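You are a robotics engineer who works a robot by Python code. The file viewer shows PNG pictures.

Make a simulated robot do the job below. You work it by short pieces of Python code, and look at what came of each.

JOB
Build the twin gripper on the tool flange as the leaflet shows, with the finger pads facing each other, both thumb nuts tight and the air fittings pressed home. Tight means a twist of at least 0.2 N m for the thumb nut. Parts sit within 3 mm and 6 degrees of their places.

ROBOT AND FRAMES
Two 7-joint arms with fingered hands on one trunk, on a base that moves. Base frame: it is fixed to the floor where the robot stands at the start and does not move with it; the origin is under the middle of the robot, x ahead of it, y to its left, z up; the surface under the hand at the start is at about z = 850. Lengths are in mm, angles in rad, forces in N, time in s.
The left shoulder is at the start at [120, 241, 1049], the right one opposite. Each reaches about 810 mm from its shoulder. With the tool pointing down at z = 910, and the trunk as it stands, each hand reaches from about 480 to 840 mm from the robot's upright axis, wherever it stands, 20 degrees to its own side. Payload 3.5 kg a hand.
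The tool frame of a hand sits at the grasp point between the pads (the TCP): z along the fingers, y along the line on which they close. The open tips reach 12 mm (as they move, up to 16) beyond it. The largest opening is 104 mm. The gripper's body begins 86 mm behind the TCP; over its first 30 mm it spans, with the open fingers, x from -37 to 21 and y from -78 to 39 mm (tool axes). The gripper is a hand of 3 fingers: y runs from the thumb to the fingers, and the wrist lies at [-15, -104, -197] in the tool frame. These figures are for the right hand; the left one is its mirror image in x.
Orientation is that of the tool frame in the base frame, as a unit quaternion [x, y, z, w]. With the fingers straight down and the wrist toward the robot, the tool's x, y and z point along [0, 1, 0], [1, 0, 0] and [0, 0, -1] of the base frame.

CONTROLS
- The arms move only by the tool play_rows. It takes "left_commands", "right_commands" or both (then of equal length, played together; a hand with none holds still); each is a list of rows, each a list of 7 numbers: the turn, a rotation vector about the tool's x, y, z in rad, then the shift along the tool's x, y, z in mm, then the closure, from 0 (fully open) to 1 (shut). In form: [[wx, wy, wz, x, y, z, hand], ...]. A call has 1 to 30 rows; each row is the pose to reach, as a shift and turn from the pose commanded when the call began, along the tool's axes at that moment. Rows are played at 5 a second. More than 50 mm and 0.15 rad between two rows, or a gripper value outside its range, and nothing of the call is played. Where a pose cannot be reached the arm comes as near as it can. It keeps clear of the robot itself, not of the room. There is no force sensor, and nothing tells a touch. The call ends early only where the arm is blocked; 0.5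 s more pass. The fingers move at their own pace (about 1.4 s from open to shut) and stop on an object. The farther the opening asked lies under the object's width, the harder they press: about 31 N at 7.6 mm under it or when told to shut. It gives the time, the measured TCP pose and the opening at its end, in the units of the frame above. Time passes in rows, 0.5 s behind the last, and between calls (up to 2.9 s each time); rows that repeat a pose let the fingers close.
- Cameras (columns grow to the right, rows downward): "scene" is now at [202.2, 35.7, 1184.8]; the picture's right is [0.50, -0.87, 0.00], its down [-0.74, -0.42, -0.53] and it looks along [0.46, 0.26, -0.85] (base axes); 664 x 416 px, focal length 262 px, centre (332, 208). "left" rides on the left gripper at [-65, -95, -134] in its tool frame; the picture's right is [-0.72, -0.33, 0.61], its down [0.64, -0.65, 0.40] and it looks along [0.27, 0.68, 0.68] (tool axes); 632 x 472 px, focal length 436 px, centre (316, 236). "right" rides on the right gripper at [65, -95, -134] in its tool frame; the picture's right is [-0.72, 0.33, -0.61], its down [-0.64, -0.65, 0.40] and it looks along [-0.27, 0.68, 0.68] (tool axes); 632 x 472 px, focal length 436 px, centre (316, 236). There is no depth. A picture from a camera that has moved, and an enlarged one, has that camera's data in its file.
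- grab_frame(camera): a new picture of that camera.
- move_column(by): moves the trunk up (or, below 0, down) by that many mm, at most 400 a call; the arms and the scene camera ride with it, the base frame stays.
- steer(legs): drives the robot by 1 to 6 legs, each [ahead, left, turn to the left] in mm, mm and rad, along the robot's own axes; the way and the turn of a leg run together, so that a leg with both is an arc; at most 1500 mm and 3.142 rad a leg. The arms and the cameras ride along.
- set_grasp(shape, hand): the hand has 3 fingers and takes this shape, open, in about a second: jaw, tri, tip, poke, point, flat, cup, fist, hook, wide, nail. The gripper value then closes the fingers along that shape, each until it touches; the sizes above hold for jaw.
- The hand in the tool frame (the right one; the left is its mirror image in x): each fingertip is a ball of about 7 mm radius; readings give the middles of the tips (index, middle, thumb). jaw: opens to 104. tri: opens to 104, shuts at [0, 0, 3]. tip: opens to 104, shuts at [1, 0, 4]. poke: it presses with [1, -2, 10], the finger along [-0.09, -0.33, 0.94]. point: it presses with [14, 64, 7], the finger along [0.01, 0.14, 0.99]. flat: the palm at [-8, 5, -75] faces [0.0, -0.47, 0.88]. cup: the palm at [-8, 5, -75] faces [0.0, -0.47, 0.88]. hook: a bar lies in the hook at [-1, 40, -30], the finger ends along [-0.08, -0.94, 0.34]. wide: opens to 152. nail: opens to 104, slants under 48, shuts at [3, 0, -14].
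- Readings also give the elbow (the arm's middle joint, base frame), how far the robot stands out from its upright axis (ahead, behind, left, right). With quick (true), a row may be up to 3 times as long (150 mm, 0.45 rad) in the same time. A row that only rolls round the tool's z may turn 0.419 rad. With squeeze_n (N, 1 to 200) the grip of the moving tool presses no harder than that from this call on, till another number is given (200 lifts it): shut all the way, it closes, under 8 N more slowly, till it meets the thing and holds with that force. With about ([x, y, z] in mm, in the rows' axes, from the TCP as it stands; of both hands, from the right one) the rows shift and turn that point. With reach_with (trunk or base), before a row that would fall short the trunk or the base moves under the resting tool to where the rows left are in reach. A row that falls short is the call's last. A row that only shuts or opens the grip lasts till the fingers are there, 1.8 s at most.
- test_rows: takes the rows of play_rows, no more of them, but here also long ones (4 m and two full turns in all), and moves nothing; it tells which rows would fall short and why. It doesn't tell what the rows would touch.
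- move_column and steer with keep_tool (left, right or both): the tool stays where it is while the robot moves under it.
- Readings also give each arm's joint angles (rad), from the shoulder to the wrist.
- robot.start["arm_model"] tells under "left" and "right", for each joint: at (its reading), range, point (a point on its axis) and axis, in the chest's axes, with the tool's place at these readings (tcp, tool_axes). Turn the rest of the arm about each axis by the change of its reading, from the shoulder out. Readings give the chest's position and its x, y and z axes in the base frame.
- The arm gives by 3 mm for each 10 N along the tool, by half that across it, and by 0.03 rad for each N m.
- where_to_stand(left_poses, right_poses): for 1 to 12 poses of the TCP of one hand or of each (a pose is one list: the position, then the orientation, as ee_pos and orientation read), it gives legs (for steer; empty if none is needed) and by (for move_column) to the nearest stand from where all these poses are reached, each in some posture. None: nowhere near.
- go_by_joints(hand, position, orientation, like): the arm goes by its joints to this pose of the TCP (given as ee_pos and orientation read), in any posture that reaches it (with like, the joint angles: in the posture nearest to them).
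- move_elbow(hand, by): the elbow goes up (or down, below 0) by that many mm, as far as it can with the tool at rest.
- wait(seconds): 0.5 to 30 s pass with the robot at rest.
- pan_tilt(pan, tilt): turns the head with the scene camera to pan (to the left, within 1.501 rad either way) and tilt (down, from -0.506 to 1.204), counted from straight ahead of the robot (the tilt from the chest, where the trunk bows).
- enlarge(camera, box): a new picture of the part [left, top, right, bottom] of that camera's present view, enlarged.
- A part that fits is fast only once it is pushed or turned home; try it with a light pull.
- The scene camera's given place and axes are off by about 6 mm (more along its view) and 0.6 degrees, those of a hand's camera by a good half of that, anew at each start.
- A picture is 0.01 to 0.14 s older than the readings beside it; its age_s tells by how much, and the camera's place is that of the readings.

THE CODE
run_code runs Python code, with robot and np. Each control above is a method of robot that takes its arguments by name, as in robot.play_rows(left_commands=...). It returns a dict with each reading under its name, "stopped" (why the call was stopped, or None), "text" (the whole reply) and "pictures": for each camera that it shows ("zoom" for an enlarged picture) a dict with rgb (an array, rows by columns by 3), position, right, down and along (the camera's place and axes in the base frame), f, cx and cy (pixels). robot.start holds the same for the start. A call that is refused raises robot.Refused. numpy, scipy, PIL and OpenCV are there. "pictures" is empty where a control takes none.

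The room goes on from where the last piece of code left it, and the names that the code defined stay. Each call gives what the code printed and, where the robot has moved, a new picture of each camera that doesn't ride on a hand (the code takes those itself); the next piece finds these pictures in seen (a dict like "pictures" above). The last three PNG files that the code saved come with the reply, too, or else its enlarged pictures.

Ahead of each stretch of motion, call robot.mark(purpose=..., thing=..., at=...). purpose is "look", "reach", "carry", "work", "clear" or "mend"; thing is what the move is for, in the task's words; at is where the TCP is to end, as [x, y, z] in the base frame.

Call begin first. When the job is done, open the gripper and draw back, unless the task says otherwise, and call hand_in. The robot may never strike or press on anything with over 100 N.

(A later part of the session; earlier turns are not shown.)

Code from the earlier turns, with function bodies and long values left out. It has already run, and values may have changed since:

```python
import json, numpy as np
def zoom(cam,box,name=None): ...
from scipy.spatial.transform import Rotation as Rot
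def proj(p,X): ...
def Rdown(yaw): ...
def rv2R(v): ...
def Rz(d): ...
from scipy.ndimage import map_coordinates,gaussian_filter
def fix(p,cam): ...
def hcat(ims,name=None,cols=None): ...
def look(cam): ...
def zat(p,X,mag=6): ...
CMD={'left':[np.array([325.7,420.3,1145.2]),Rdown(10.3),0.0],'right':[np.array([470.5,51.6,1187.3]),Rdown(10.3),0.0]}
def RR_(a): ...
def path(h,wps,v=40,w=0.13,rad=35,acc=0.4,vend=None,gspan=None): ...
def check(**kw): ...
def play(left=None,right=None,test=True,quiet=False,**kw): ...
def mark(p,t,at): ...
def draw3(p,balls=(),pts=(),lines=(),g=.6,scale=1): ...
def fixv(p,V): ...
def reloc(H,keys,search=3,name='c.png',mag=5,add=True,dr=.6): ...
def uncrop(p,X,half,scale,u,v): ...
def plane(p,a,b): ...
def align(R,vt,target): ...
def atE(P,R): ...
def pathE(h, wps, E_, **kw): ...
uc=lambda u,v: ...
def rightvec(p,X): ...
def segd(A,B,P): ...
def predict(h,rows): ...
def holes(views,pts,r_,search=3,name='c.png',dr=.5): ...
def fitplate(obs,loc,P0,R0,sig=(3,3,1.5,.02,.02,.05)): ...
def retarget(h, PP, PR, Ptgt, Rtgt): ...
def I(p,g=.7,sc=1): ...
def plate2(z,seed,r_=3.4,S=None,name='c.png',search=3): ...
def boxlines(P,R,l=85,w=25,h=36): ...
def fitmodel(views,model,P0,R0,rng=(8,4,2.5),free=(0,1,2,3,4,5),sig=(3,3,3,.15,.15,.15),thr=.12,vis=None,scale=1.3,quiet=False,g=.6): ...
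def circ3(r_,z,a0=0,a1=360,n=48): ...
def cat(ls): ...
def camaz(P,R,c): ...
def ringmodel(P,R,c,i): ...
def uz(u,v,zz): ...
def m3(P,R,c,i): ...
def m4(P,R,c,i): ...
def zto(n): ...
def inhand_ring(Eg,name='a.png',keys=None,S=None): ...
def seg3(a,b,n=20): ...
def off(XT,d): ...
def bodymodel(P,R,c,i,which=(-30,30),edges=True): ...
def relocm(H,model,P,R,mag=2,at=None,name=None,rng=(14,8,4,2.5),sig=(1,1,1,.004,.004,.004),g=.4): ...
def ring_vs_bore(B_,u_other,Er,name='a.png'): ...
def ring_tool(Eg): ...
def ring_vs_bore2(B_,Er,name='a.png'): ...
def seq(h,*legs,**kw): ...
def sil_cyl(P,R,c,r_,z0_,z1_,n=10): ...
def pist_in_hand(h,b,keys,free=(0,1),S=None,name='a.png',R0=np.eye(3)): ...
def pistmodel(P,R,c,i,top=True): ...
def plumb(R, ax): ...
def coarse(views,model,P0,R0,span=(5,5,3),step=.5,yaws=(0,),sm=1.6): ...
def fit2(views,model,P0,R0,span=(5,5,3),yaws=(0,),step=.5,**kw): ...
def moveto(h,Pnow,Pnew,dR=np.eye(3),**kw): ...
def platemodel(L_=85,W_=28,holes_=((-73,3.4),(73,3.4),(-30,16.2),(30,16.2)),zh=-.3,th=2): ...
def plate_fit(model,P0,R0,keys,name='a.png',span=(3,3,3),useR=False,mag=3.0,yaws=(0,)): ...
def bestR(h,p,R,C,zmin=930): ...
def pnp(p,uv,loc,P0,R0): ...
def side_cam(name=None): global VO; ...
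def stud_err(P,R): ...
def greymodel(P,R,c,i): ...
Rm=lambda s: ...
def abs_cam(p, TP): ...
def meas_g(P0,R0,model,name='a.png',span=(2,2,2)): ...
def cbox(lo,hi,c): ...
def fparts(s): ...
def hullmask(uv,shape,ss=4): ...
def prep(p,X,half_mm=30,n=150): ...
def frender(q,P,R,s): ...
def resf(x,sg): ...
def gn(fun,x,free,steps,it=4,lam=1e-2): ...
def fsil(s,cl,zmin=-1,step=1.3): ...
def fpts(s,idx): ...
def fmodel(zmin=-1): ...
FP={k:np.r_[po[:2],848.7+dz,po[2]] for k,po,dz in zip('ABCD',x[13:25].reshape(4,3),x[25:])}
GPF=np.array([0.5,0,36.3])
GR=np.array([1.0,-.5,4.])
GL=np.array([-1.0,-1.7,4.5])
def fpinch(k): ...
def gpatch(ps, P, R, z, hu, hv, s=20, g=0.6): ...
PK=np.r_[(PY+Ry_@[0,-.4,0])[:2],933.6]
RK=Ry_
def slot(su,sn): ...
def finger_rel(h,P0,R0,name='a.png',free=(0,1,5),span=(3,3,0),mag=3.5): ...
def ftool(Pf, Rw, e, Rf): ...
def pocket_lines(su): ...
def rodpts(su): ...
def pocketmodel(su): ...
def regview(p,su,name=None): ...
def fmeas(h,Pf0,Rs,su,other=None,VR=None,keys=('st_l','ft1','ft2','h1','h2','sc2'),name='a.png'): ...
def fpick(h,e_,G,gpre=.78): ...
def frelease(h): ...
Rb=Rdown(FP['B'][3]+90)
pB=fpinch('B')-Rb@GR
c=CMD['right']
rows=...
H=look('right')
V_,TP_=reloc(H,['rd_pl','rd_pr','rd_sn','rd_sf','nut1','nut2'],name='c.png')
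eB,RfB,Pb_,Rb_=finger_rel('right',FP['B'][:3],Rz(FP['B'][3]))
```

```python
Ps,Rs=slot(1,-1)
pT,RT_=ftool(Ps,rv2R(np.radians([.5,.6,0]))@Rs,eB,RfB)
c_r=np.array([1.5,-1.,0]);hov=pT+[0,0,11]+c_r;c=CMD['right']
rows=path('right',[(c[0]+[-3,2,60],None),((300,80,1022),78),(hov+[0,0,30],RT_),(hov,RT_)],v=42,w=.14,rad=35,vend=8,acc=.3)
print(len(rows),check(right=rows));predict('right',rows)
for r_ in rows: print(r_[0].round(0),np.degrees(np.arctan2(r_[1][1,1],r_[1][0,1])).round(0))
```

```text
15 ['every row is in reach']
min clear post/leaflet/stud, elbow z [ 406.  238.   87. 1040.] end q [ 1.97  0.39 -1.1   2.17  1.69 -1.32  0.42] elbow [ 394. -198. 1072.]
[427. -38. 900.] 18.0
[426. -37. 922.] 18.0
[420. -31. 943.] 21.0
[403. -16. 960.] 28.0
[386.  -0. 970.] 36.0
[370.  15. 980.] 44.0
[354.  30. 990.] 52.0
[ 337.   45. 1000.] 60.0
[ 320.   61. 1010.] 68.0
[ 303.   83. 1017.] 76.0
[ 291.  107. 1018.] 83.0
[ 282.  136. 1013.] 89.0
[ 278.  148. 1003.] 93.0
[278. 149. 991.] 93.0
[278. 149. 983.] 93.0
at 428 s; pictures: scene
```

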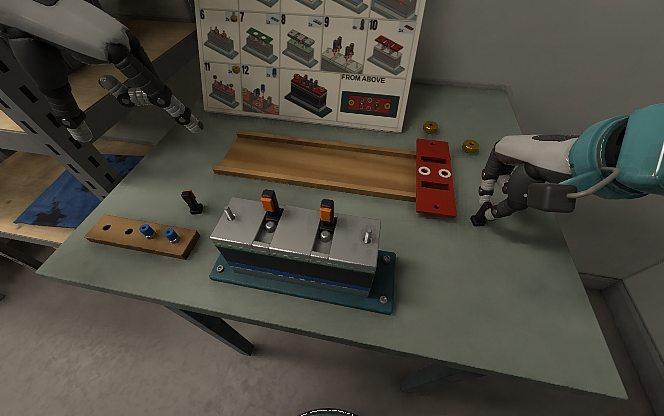

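```python
mark('carry','finger',pT)
r=play(right=rows)
KR=('st_l','st_r','ft1','ft2','h1','h2','sc2','sc3')
P1,R1,V1=fmeas('right',Ps+[0,0,11],Rs,1,keys=KR)
```

```text
t=431.2 n=15 right cmd [278.  149.1 983.2] err [-0.5 -0.3  2.5] rot [-0. -0.  3.] gap 6.6 tips [[0.9, 11.1, 4.2], [-8.8, -2.5, -54.4], [1.0, -11.6, 3.1]] elbow [395.1, -194.4, 1070.6] q [1.963, 0.384, -1.1, 2.164, 1.682, -1.325, 0.419]
{"right joints allow a turn about the tool's z of": [1.047, -3.142]}
reloc n 7 V [-0.56 -1.85  0.02 -0.19  0.42  0.24] res [0.12 0.05 0.06 0.07 0.02 0.25 0.04] TCP-cmd [-1.51  1.16  0.21] rot [-0.6  1.2  0.7]
fit P [273.88 149.88 942.25] d [-0.32 -0.32  0.05] rot deg [-0.84  0.66 -2.82] inl [0.77, 0.66]
foot-slot [-0.21 -0.3  10.05] rot [-0.84  0.66 -2.82]
at 432 s; pictures: scene, a.png
```

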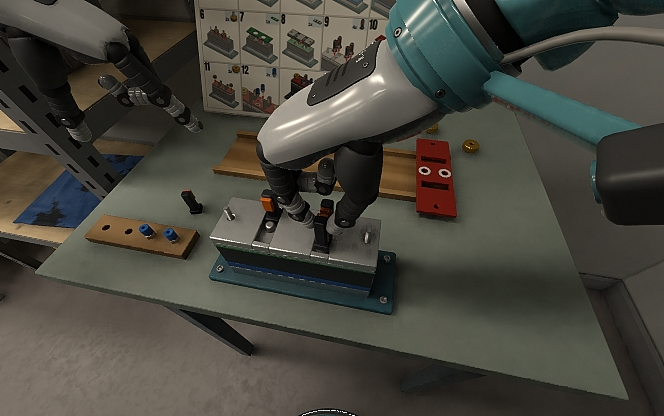

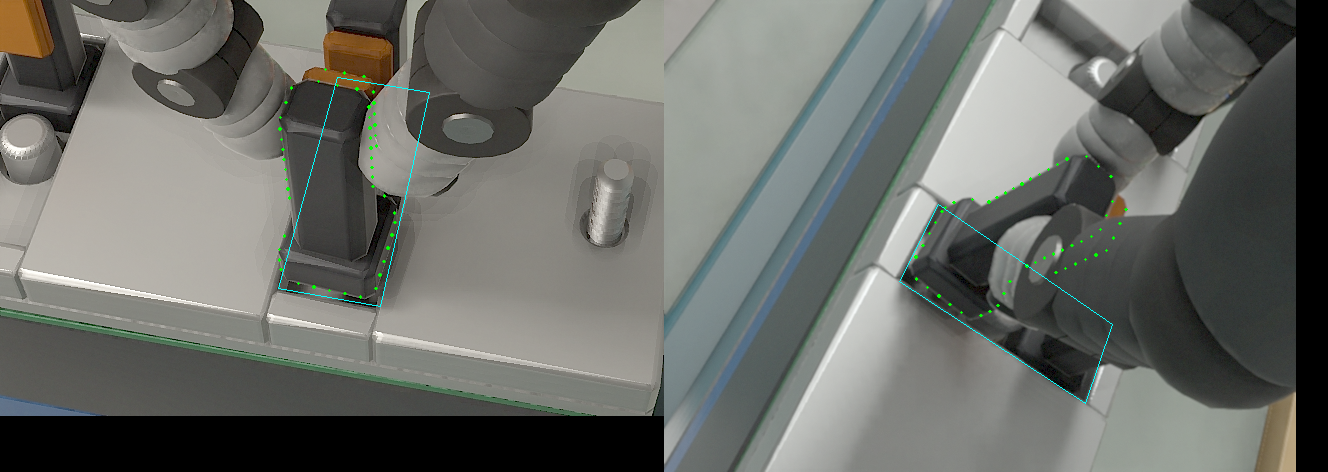

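```python
dR=rv2R(np.radians([.6,-.5,2.6]))
c=CMD['right'];E_=c[1].T@(P1-c[0])
rows=pathE('right',[(Ps+RK@[.3,.1,8.8],dR@c[1]),(Ps+RK@[.3,.1,0],None)],E_,v=2.5,w=.02,rad=1)
r=play(right=rows)
P1,R1,V1=fmeas('right',Ps+[0,0,.5],Rs,1,keys=KR)
```

```text
t=435.4 n=8 right cmd [278.1 148.4 973.2] err [1.2 1.4 0.8] rot [-2. -1. -1.] gap 7.3 tips [[0.9, 11.1, 4.2], [-8.8, -2.5, -54.4], [1.0, -11.6, 3.1]] elbow [397.5, -199.6, 1061.7] q [1.929, 0.393, -1.107, 2.176, 1.67, -1.309, 0.365]
{"right joints allow a turn about the tool's z of": [1.222, -3.142]}
reloc n 6 V [-0.12 -0.96  0.18  0.62 -1.16 -0.63] res [0.04 0.07 0.09 0.05 0.05 0.07] TCP-cmd [-1.64  1.04  0.38] rot [-3.3  1.7 -0.4]
fit P [274.93 150.7  932.24] d [0.23 0.5  0.04] rot deg [ 0.88 -0.38 -0.12] inl [0.67, 0.57]
foot-slot [-0.92  0.82  0.04] rot [ 0.88 -0.38 -0.12]
at 436 s; pictures: scene, a.png
```

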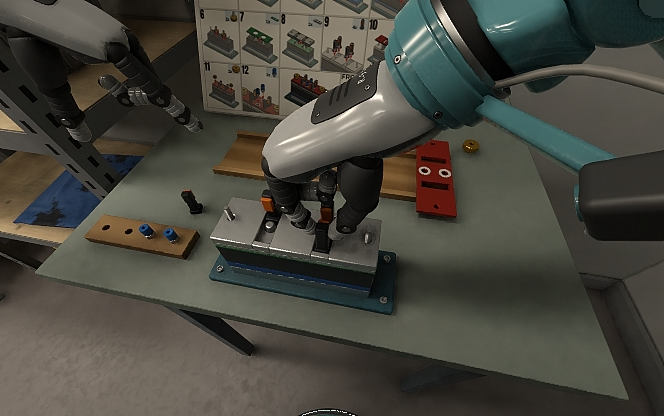

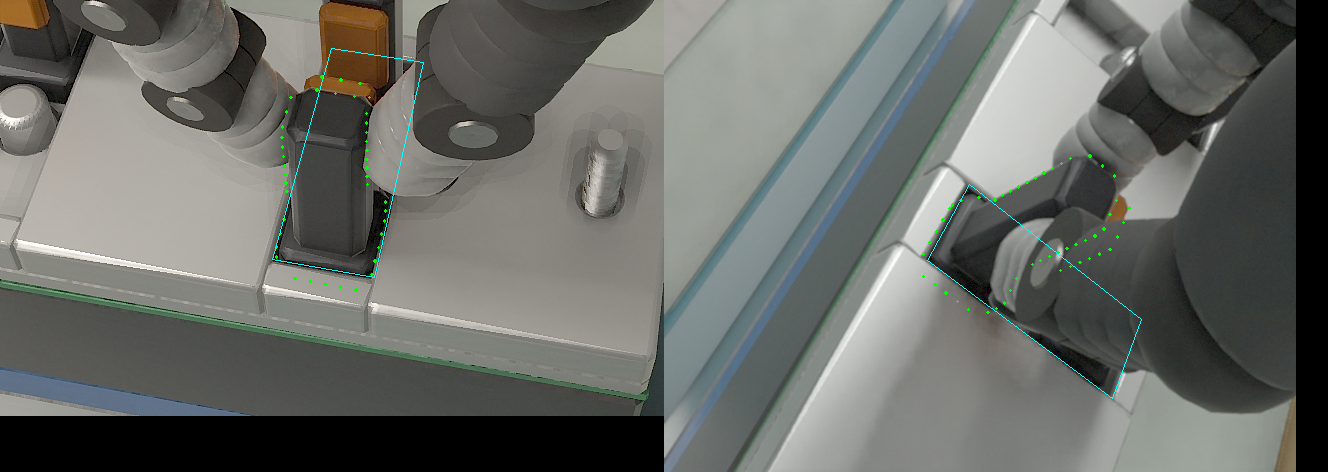

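```python
frelease('right')
c=CMD['right']
rowsR=path('right',[(c[0]+[0,0,46],None),((315,60,1010),98),((350,-20,960),100,.5)],v=35,w=.14,rad=30,acc=.3)
Ra=Rdown(FP['A'][3]-90);pA=fpinch('A')-Ra@GL
rowsL=path('left',[(pA+[0,0,22],Ra,.68)],v=14,vend=5)
print(len(rowsR),len(rowsL),check(right=rowsR,left=rowsL));predict('right',rowsR);predict('left',rowsL)
mark('reach','finger',pA)
r=play(right=rowsR,left=rowsL)
H=look('left');V_,TP_=reloc(H,['ft1','ft2','h1','h2','sc1','sc2','rd_pl','rd_pr'],name='c.png')
print('pinch in tool',(TP_[1].T@(fpinch('A')-TP_[0])).round(2))
eA,RfA,Pa_,Ra_=finger_rel('left',FP['A'][:3],Rz(FP['A'][3]))
```

```text
{"right joints allow a turn about the tool's z of": [1.222, -3.142]}
10 9 ['every row is in reach', 'every row is in reach']
min clear post/leaflet/stud, elbow z [ 408.  285.   87. 1014.] end q [ 1.68  0.95 -0.85  2.2   2.   -1.46 -0.25] elbow [ 327. -354. 1014.]
min clear post/leaflet/stud, elbow z [  41.  241.  120. 1053.] end q [ 2.04  1.31 -1.5   2.1   2.06 -1.19 -0.55] elbow [  61.  611. 1053.]
t=440.2 n=10 left cmd [328.4 373.2 909.9] err [-1.1 -0.3 -0.3] rot [-3.  3. -3.] gap 32.7 tips [[-0.5, 16.8, 3.6], [9.4, -3.6, -47.8], [-1.1, -19.8, 1.8]] elbow [58.4, 612.0, 1054.9] q [1.997, 1.311, -1.473, 2.094, 2.049, -1.189, -0.565]
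t=440.2 n=10 right cmd [350. -20. 960.] err [ 0.  -0.3  0.3] rot [-4. -0. -2.] gap 50.7 tips [[0.1, 33.0, 3.7], [-7.7, -3.7, -46.7], [-1.1, -33.8, 2.3]] elbow [325.3, -351.3, 1016.5] q [1.653, 0.942, -0.846, 2.197, 1.979, -1.464, -0.255]
{"left joints allow a turn about the tool's z of": [2.793, -1.222], "right joints allow a turn about the tool's z of": [0.873, -2.967]}
reloc n 5 V [-0.3  -1.08  0.84  0.14  1.31  0.28] res [0.07 0.09 0.26 0.08 0.06] TCP-cmd [-0.11 -0.55 -1.63] rot [-3.1  1.  -3.3]
pinch in tool [-0.63 -2.21 24.87]
fit P [326.13 375.39 847.07] d [-0.15  0.28  0.  ] rot deg [0.   0.   0.12] inl [0.73]
pinch point in tool [-0.68 -2.14 24.93] pad dir [ 1.    -0.005 -0.001] up [-0.001  0.003 -1.   ]
at 440 s; pictures: scene, c.png, a.png
```

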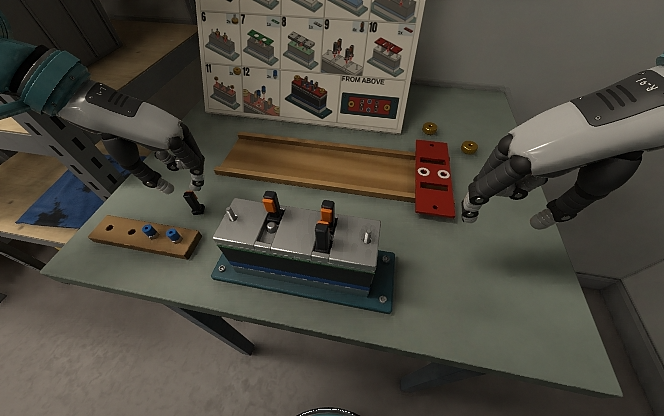

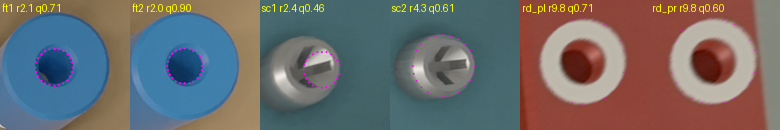

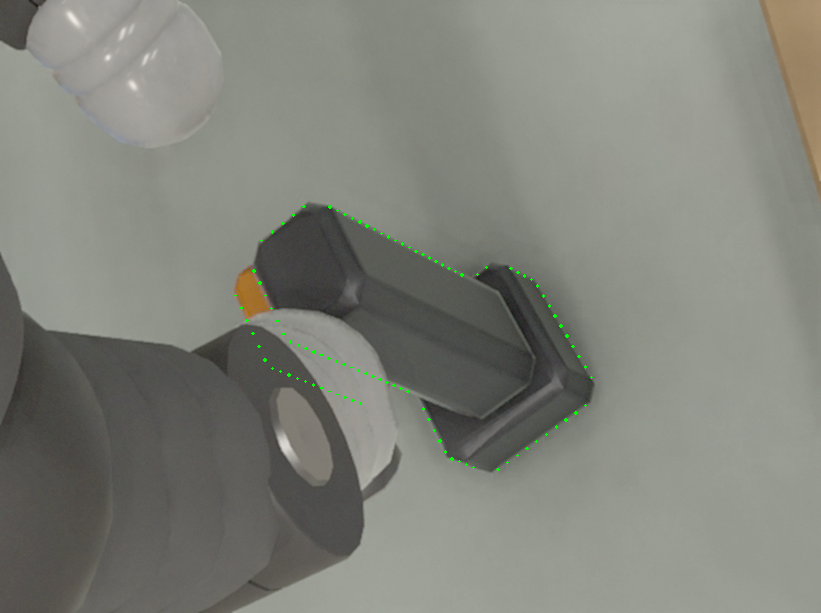

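```python
r=fpick('left',np.array([-.65,-2.2,24.9]),GL,gpre=.76)
eA,RfA,Pa_,Ra_=finger_rel('left',FP['A'][:3],Rz(FP['A'][3]))
```

```text
{"left joints allow a turn about the tool's z of": [2.793, -1.047]}
t=443.5 n=4 left cmd [328.5 373.8 889.5] err [-0.6  1.6 -0.9] rot [-3.  3. -3.] gap 8.1 tips [[-1.0, 9.8, 3.6], [9.8, -2.9, -54.5], [0.0, -12.3, 2.2]] elbow [56.8, 611.4, 1046.5] q [1.951, 1.323, -1.491, 2.108, 2.018, -1.145, -0.588]
{"left joints allow a turn about the tool's z of": [2.793, -1.047]}
fit P [325.13 376.41 847.07] d [-0.16  0.3   0.  ] rot deg [ 0.    0.   -2.41] inl [0.63]
pinch point in tool [-1.31 -3.37  4.58] pad dir [ 0.999  0.037 -0.003] up [-0.003  0.003 -1.   ]
at 444 s; pictures: scene, a.png
```

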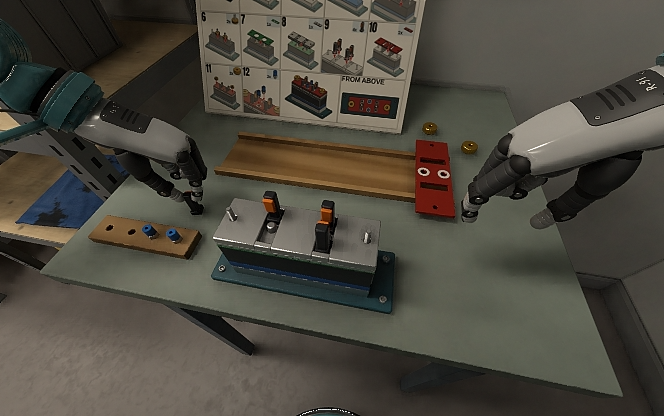

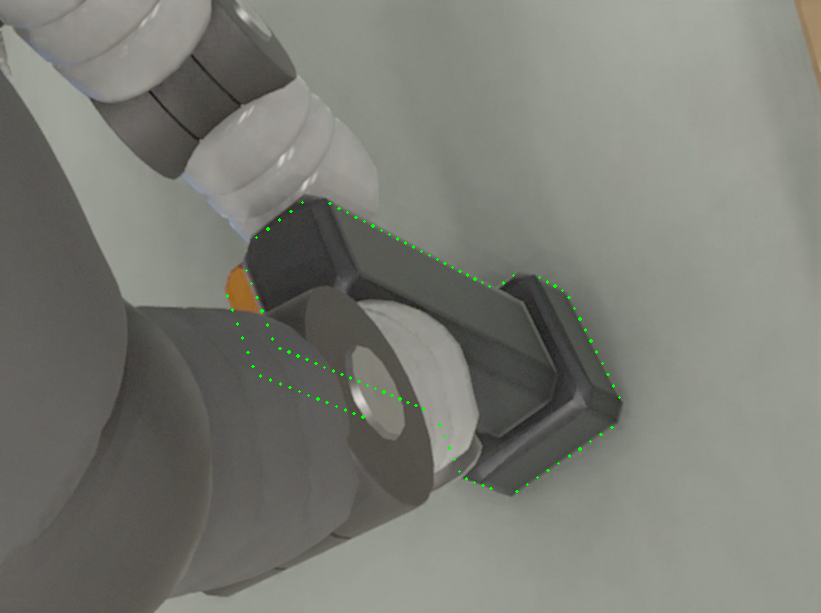

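```python
Ps,Rs=slot(-1,-1)
pT,RT_=ftool(Ps,Rs,eA,RfA)
c_l=np.array([.5,.5,1.]);hov=pT+[0,0,11.5]+c_l;c=CMD['left']
rows=path('left',[(c[0]+[-2,-3,70],None),((280,290,1020),-78),(hov+[0,0,32],RT_),(hov,RT_)],v=36,w=.14,rad=35,vend=8,acc=.3)
print(len(rows),check(left=rows));predict('left',rows)
for r_ in rows: print(r_[0].round(0),np.degrees(np.arctan2(r_[1][1,1],r_[1][0,1])).round(0))
```

```text
12 ['every row is in reach']
min clear post/leaflet/stud, elbow z [  41.  238.   90. 1051.] end q [ 2.2   0.89 -1.37  2.25  2.15 -1.15 -0.2 ] elbow [ 164.  561. 1111.]
[328. 373. 899.] -66.0
[328. 373. 919.] -66.0
[325. 368. 947.] -66.0
[317. 354. 971.] -68.0
[303. 331. 989.] -72.0
[ 290.  307. 1007.] -75.0
[ 280.  279. 1017.] -78.0
[ 275.  248. 1019.] -80.0
[ 272.  217. 1015.] -82.0
[ 271.  207. 1005.] -82.0
[271. 207. 993.] -82.0
[271. 207. 986.] -82.0
at 444 s; pictures: scene
```

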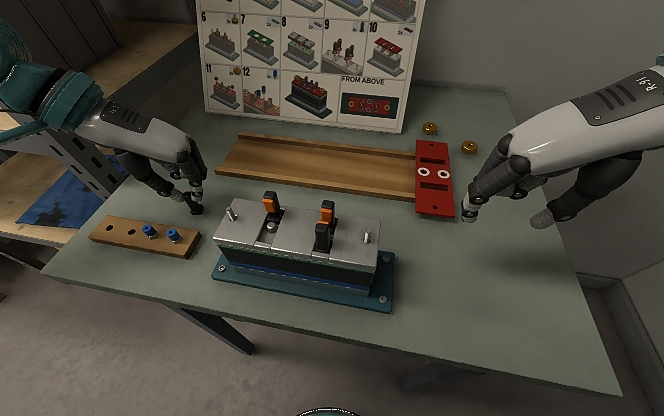

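```python
mark('carry','finger',pT)
r=play(left=rows)
Hr=look('right');VOR,TPO=reloc(Hr,['st_l','st_r','sc3','sc4','sc1','sc2','rd_pl','rd_pr','rd_sn','ft1','ft2'],name='c.png')
KL=('st_l','st_r','sc1','sc2','sc3','sc4','rd_pl','rd_pr','rd_sn','nut1','nut2')
P1,R1,V1=fmeas('left',Ps+[0,0,11],Rs,-1,keys=KL,other=('right',VOR,np.zeros(3)))
```

```text
t=446.5 n=12 left cmd [271.1 206.8 985.6] err [-0.   1.5 -0.5] rot [-1.  1. -1.] gap 8.1 tips [[-1.2, 9.9, 4.6], [9.0, -3.2, -55.5], [0.0, -12.3, 2.2]] elbow [163.0, 558.7, 1116.0] q [2.187, 0.895, -1.377, 2.258, 2.145, -1.136, -0.202]
{"left joints allow a turn about the tool's z of": [2.967, -0.873]}
reloc n 5 V [-1.27 -1.51 -0.89  0.17 -0.37 -0.97] res [0.12 0.03 0.08 0.02 0.09] TCP-cmd [-1.19  1.31 -0.31] rot [-2.3  0.1 -2.8]
reloc n 5 V [-0.13 -1.59  0.86  1.2  -1.53 -0.51] res [0.27 0.26 0.36 4.97 0.22] TCP-cmd [ 0.14 -0.94 -2.05] rot [-0.9 -2.  -2.6]
fit P [268.49 208.07 942.33] d [-0.36 -0.35  0.13] rot deg [-0.63  0.88  0.7 ] inl [0.57, 0.42, 0.64]
foot-slot [1.360e+00 1.000e-02 1.013e+01] rot [-0.63  0.88  0.7 ]
at 447 s; pictures: scene, c.png, a.png
```

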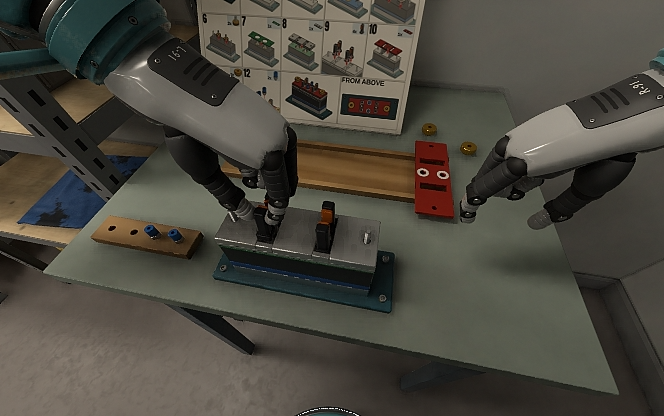

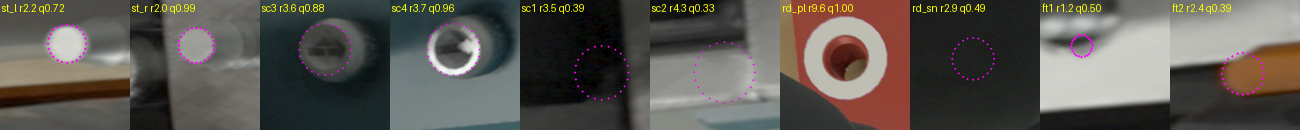

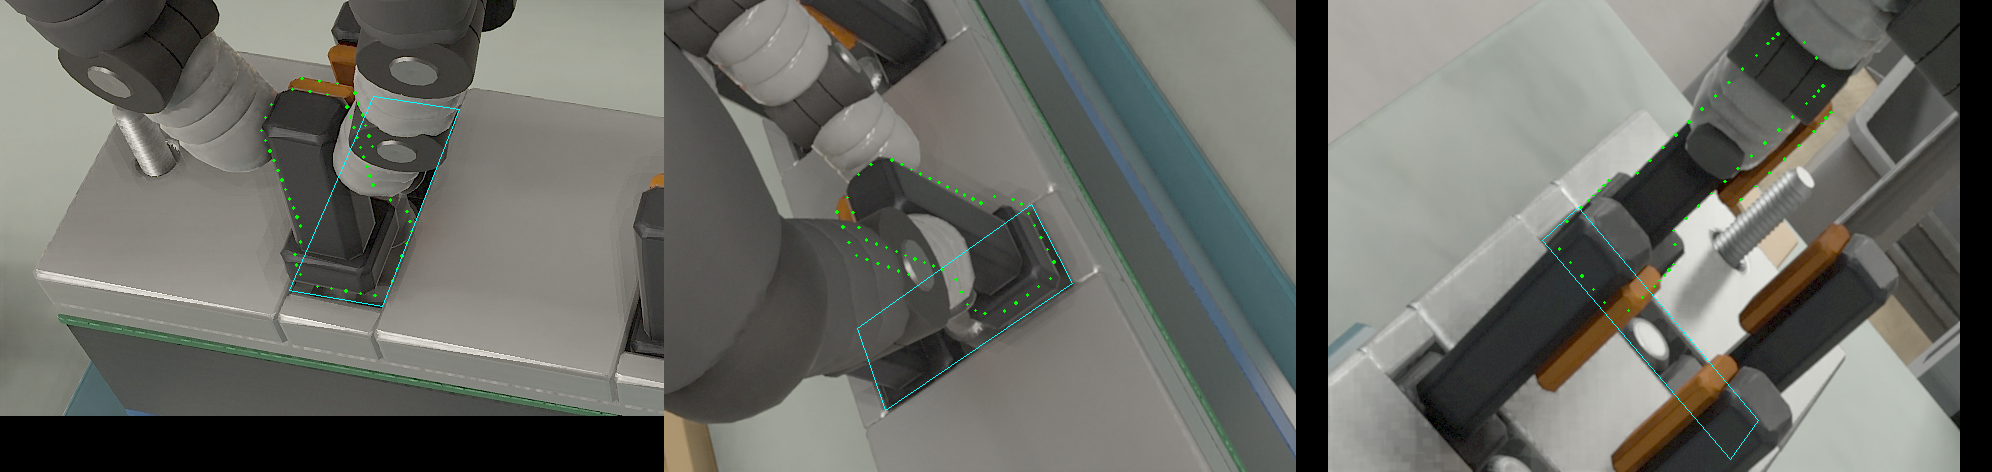

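```python
def fscore(V,model,P,R):
    s=0
    for i,p in enumerate(V):
        im=gaussian_filter(np.sqrt(p['rgb'].astype(np.float32)+4),(1.3,1.3,0));gy,gx=np.gradient(im,axis=(0,1))
        X,T=model(P,R,p['position'],i);W=P+X@R.T;uv=proj(p,W);t=proj(p,W+.1*T@R.T)-uv;t/=np.linalg.norm(t,axis=1)[:,None]+1e-12
        h,w=gx.shape[:2];x=np.clip(uv[:,0].astype(int),0,w-1);y=np.clip(uv[:,1].astype(int),0,h-1)
        a=np.sqrt(((gx[y,x]*(-t[:,1])[:,None]+gy[y,x]*t[:,0][:,None])**2).sum(-1));b=np.sqrt(((gx[y,x]*t[:,0][:,None]+gy[y,x]*t[:,1][:,None])**2).sum(-1))
        s+=np.sqrt(np.clip(a-b,0,.8)).mean()
    return s
def fmulti(V,P0,R0,txs=(-4,-2,0,2,4),tys=(0,)):
    out=[]
    for tx in txs:
      for ty in tys:
        R_=rv2R(np.radians([tx,ty,0]))@R0;P_=P0+R0@GPF-R_@GPF
        P,R=fit2(V,fmodel(),P_,R_,span=(1.5,1.5,1.5),sig=(3,3,3,.1,.1,.1),quiet=True);s=fscore(V,fmodel(),P,R)
        out.append((s,P,R));print(tx,ty,round(s,3),(RK.T@(P-Ps)).round(2),np.degrees(Rot.from_matrix(R@Rs.T).as_rotvec()).round(2))
    return max(out,key=lambda x:x[0])[1:]
def fshow(V,P,R,su,name='a.png'): hcat([draw3(p,pts=list(P+fmodel()(P,R,p['position'],0)[0]@R.T)[::2],lines=pocket_lines(su)[4:],g=.5) for p in V],name)
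P1,R1=fmulti(V1[:2],P1,Rs,txs=(0,2,4,6));fshow(V1,P1,R1,-1)
```

```text
0 0 0.782 [0.99 0.71 9.39] [-0.4   0.25  1.71]
2 0 1.044 [-1.2   0.15 10.19] [3.49 1.18 1.23]
4 0 1.024 [-1.25  0.14 10.2 ] [3.59 1.19 1.26]
6 0 1.024 [-1.35  0.15 10.07] [3.81 1.25 1.46]
at 447 s; pictures: a.png
```

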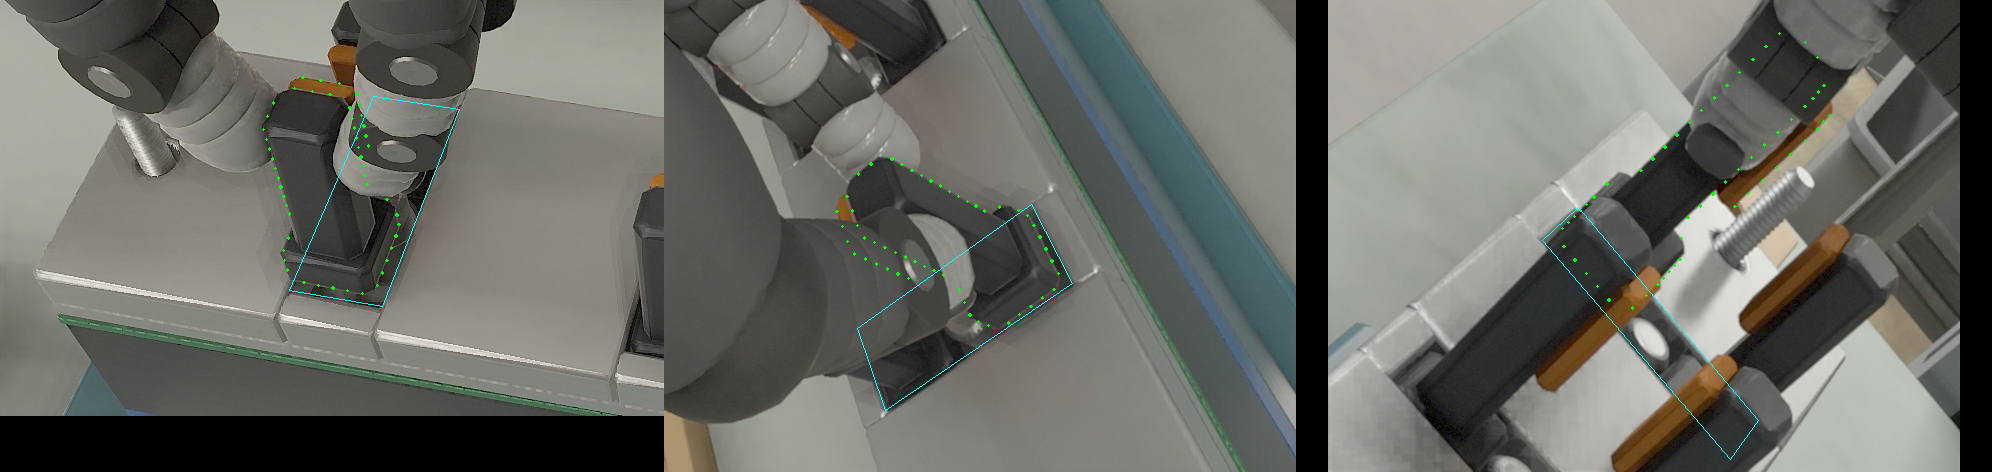

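```python
dR=Rs@R1.T
r=play(left=moveto('left',P1,Ps+RK@[0,0,9.6],dR,v=2.5,w=.025))
KL=('st_r','sc1','sc2','sc3','sc4','rd_pl','rd_pr','rd_sn','nut1','nut2')
P1,R1,V1=fmeas('left',Ps+[0,0,9.6],Rs,-1,keys=KL,other=('right',VOR,np.zeros(3)))
P1,R1=fmulti(V1[:2],P1,Rs,txs=(-2,0,2));fshow(V1,P1,R1,-1)
```

```text
t=448.0 n=5 left cmd [270.1 208.2 985.2] err [-0.9  1.6 -0. ] rot [1. 3. 3.] gap 5.2 tips [[-1.1, 10.0, 4.0], [8.5, -4.4, -54.9], [-1.0, -13.1, 4.1]] elbow [151.2, 567.5, 1101.1] q [2.149, 0.944, -1.354, 2.281, 2.159, -1.098, -0.255]
{"left joints allow a turn about the tool's z of": [3.142, -0.698]}
reloc n 2 V [-1.06 -0.66  1.91  0.34 -0.75 -0.14] res [0.18 0.24] TCP-cmd [ 0.05 -2.3  -2.02] rot [1.9 2.2 2.9]
fit P [267.58 208.16 942.14] d [-0.27 -0.76  0.34] rot deg [-1.74 -0.06  2.34] inl [0.57, 0.48, 0.62]
foot-slot [ 1.17 -0.89  9.94] rot [-1.74 -0.06  2.34]
-2 0 0.871 [ 2.34 -0.81  9.87] [-3.59 -0.11  2.88]
0 0 0.749 [ 1.46 -0.82  9.9 ] [-2.23 -0.16  2.33]
2 0 0.742 [-1.86 -2.11 10.3 ] [2.08 1.63 2.06]
at 448 s; pictures: scene, a.png
```

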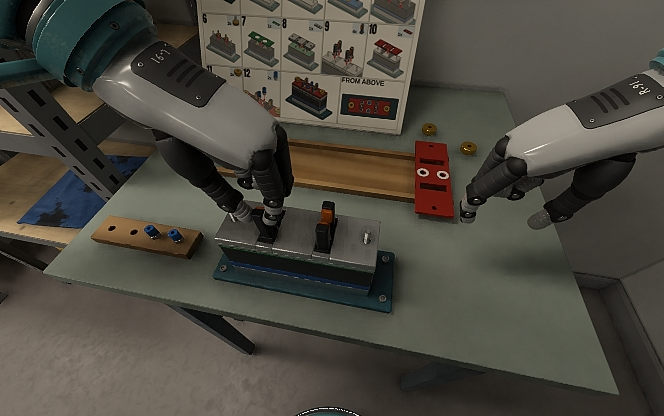

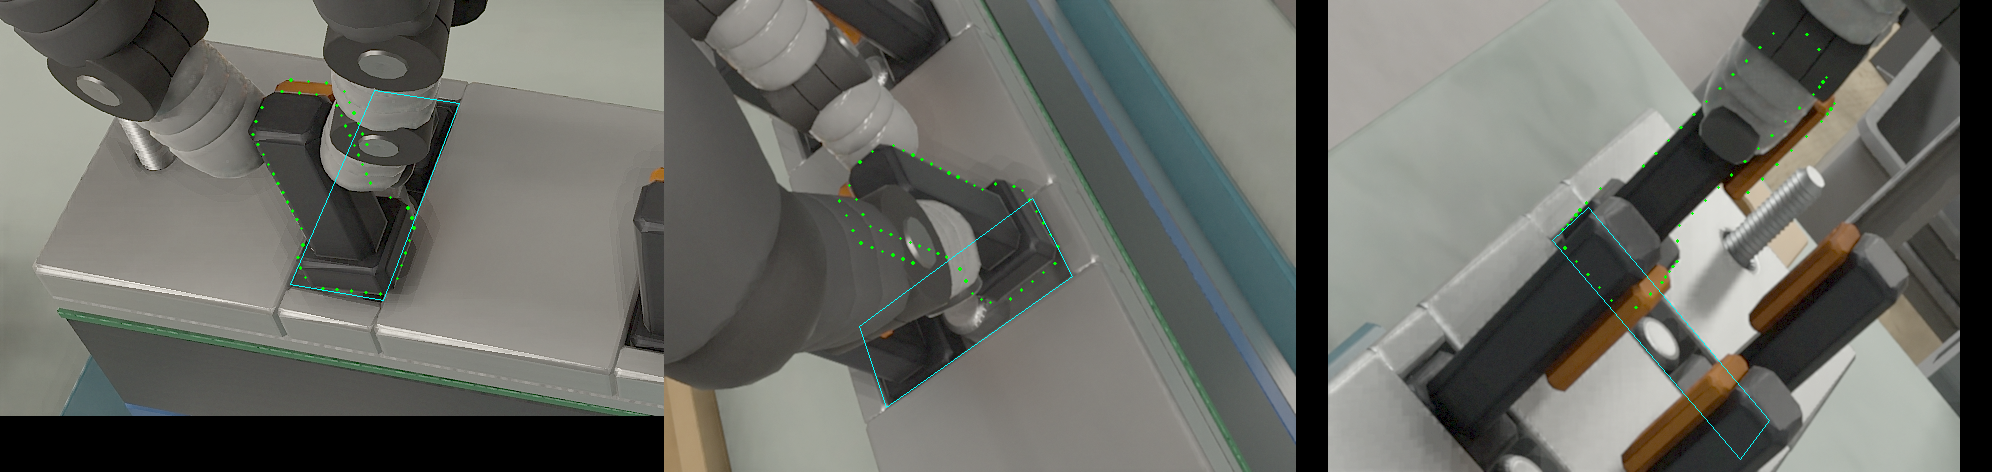

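```python
Hs=look('scene');Hh=look('left');Hr=look('right');Pf0=Ps+[0,0,10]
zs=zat(Hs,Pf0+[0,0,14],6);zh=zat(Hh,Pf0+[0,0,10],2.5);zr=zat(Hr,Pf0+[0,0,12],5)
VL_,TPL_=reloc(Hh,['st_r','sc1','sc2','sc3','sc4','rd_pl','rd_pr','rd_sn'],name='c.png')
V1=[zs,fixv(zh,VL_),fixv(zr,VOR)]
P1,R1=fmulti(V1[:2],P1,Rs,txs=(-6,-4,-2));fshow(V1,P1,R1,-1)
```

```text
reloc n 3 V [-1.12 -0.81  2.05 -0.87  0.3  -1.86] res [0.15 0.52 2.35] TCP-cmd [-0.02 -2.29 -2.22] rot [2.7 3.9 4.3]
-6 0 0.665 [ 5.03 -3.02 11.58] [-7.59  1.02 -0.47]
-4 0 0.709 [ 3.9  -0.18  8.77] [-4.33  0.01 -0.09]
-2 0 0.965 [ 2.62 -0.92 10.19] [-4.46 -0.35  2.21]
at 448 s; pictures: c.png, a.png
```

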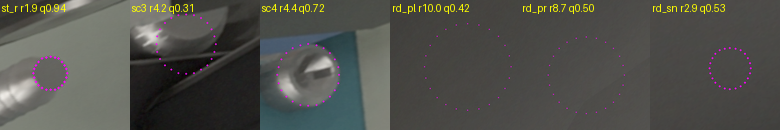

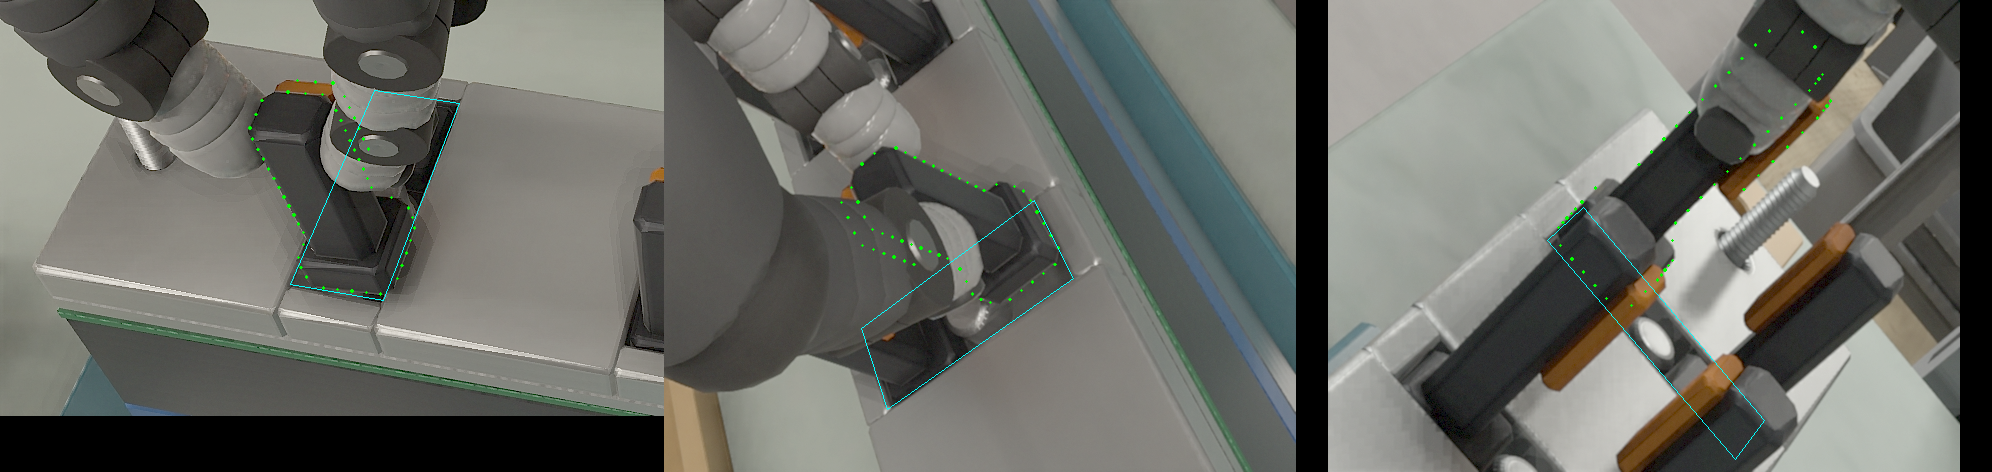

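```python
dR=rv2R(np.radians([4.0,.2,-2.2]))
r=play(left=moveto('left',Ps+RK@[2.5,-.85,10.1],Ps+RK@[0,0,9.4],dR,v=2.5,w=.025))
def lmeas(Pf0):
    Hs=look('scene');Hh=look('left');Hr=look('right')
    zs=zat(Hs,Pf0+[0,0,14],6);zh=zat(Hh,Pf0+[0,0,10],2.5);zr=zat(Hr,Pf0+[0,0,12],5)
    VL_,TPL_=reloc(Hh,['st_r','sc4'],name=None)
    V1=[zs,fixv(zh,VL_),fixv(zr,VOR)]
    P1,R1=fmulti(V1[:2],Pf0,Rs,txs=(-2.5,0,2.5));fshow(V1,P1,R1,-1);return P1,R1,V1
P1,R1,V1=lmeas(Ps+[0,0,9.4])
```

```text
t=449.5 n=6 left cmd [270.9 207.7 984.5] err [-0.6 -0.1 -0.1] rot [-0. -4. -2.] gap 4.9 tips [[-1.1, 10.0, 4.0], [8.5, -4.4, -54.9], [-1.0, -13.1, 4.1]] elbow [167.2, 562.2, 1113.4] q [2.169, 0.883, -1.361, 2.248, 2.155, -1.159, -0.265]
{"left joints allow a turn about the tool's z of": [2.967, -0.873]}
reloc n 2 V [-0.5  -0.46  2.51  0.01 -0.71  0.09] res [0.28 0.33] TCP-cmd [ 0.8  -2.48 -2.66] rot [ 0.2 -2.6 -3. ]
-2.5 0 0.963 [1.05 1.   8.78] [-1.35 -0.61 -0.12]
0 0 0.957 [0.86 1.04 8.61] [-0.98 -0.6  -0.1 ]
2.5 0 0.91 [0.77 1.02 8.49] [-0.69 -0.38 -0.17]
at 450 s; pictures: scene, a.png
```

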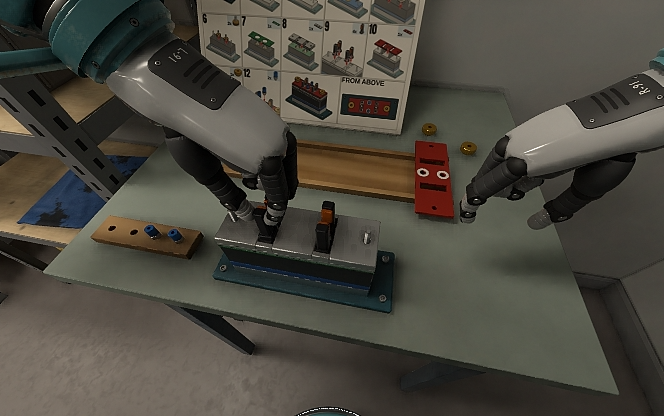

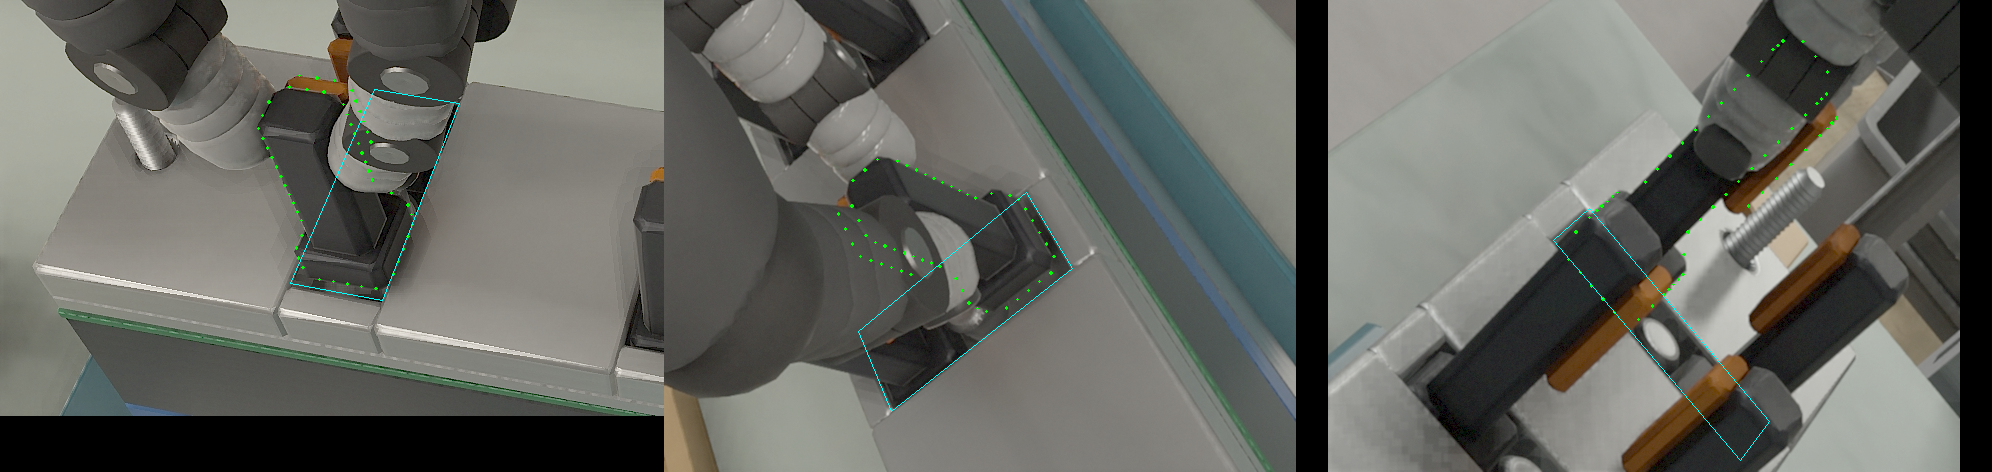

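```python
dR=rv2R(np.radians([.8,.4,0]))
c=CMD['left'];E_=c[1].T@(Ps+RK@[.95,1.0,8.7]-c[0])
rows=pathE('left',[(Ps+RK@[0,.15,8.2],dR@c[1]),(Ps+RK@[0,.15,0],None)],E_,v=2.2,w=.02,rad=.6)
r=play(left=rows)
P1,R1,V1=lmeas(Ps+[0,0,.5])
```

```text
t=451.1 n=7 left cmd [270.2 207.9 975.8] err [-0.4  0.5 -1. ] rot [-0. -4.  2.] gap 5.7 tips [[-1.1, 10.0, 4.0], [8.5, -4.4, -54.9], [-0.2, -13.4, 3.0]] elbow [168.8, 561.0, 1109.3] q [2.157, 0.881, -1.372, 2.258, 2.135, -1.155, -0.257]
{"left joints allow a turn about the tool's z of": [2.967, -0.698]}
reloc n 1 V [-2.26 -0.05  0.15  0.01 -0.46 -0.02] res [0.05] TCP-cmd [ 0.61 -1.1   0.18] rot [-1.8 -2.2 -2.1]
-2.5 0 0.696 [2.35 1.95 2.06] [-2.77 -1.01  0.32]
0 0 0.869 [-0.86  1.51  2.56] [ 0.7  -1.19 -1.04]
2.5 0 0.869 [-0.95  1.55  2.43] [ 0.96 -1.24 -1.26]
at 451 s; pictures: scene, a.png
```

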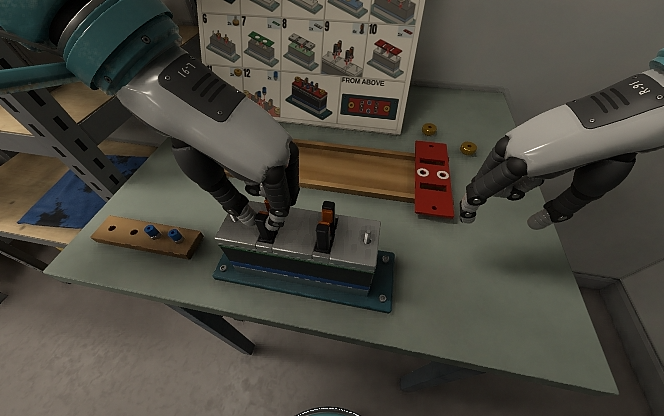

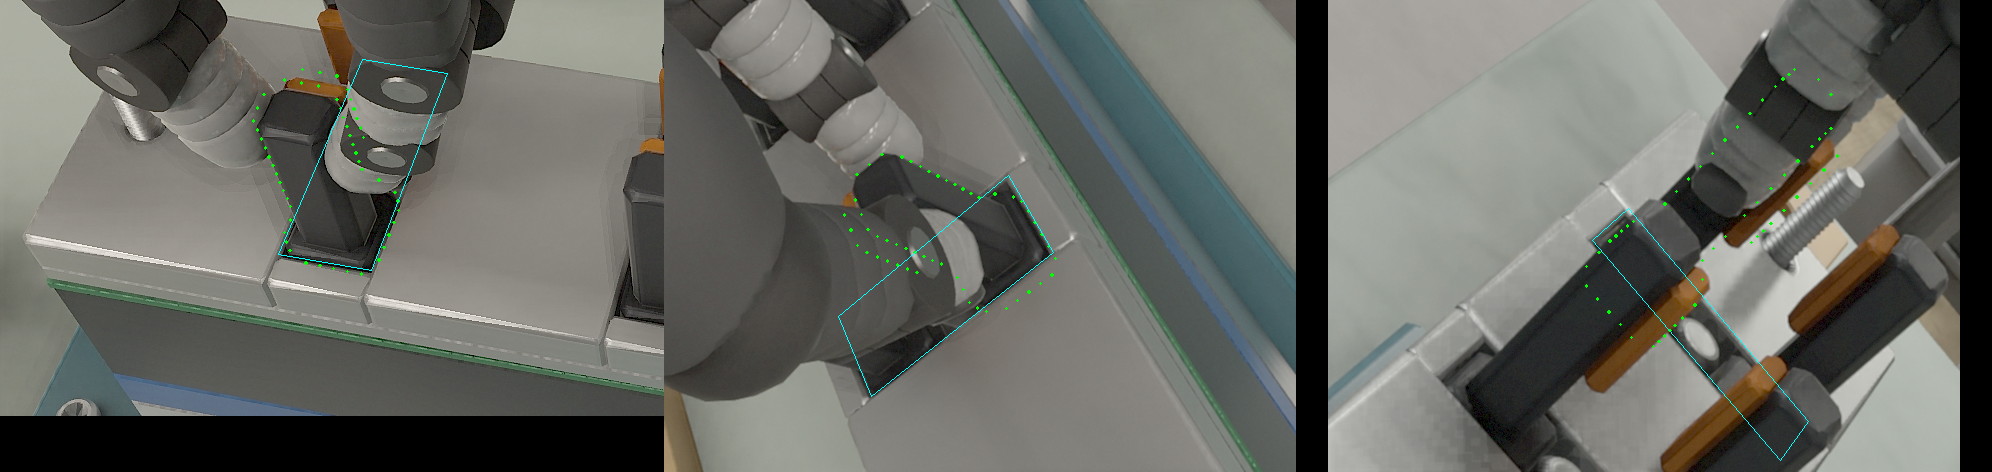

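```python
frelease('left')
Hs=look('scene')
zs=zat(Hs,PK+[0,0,20],3.2)
def fdraw(p):
    pts=[]
    for su in(-1,1):
        for sn in(-1,1):
            P,R=slot(su,sn);pts+=list(P+fmodel(10)(P,R,p['position'],0)[0]@R.T)[::2]
    return draw3(p,pts=pts,g=.5,scale=1.4)
Hr=look('right');zr=fixv(zat(Hr,PK+[0,0,20],3.2),VOR)
hcat([fdraw(zs),fdraw(zr)],'a.png')
z1=fix(zoom('scene',[270,10,390,85]),'scene');z2=fix(zoom('scene',[195,55,315,130]),'scene');z3=fix(zoom('scene',[290,55,410,130]),'scene');z4=fix(zoom('scene',[310,10,430,85]),'scene')
hcat([I(z,.8,1.3) for z in(z1,z4,z2,z3)],'b.png',2)
```

```text
{"left joints allow a turn about the tool's z of": [2.967, -0.698]}
at 454 s; pictures: scene, a.png, b.png
```

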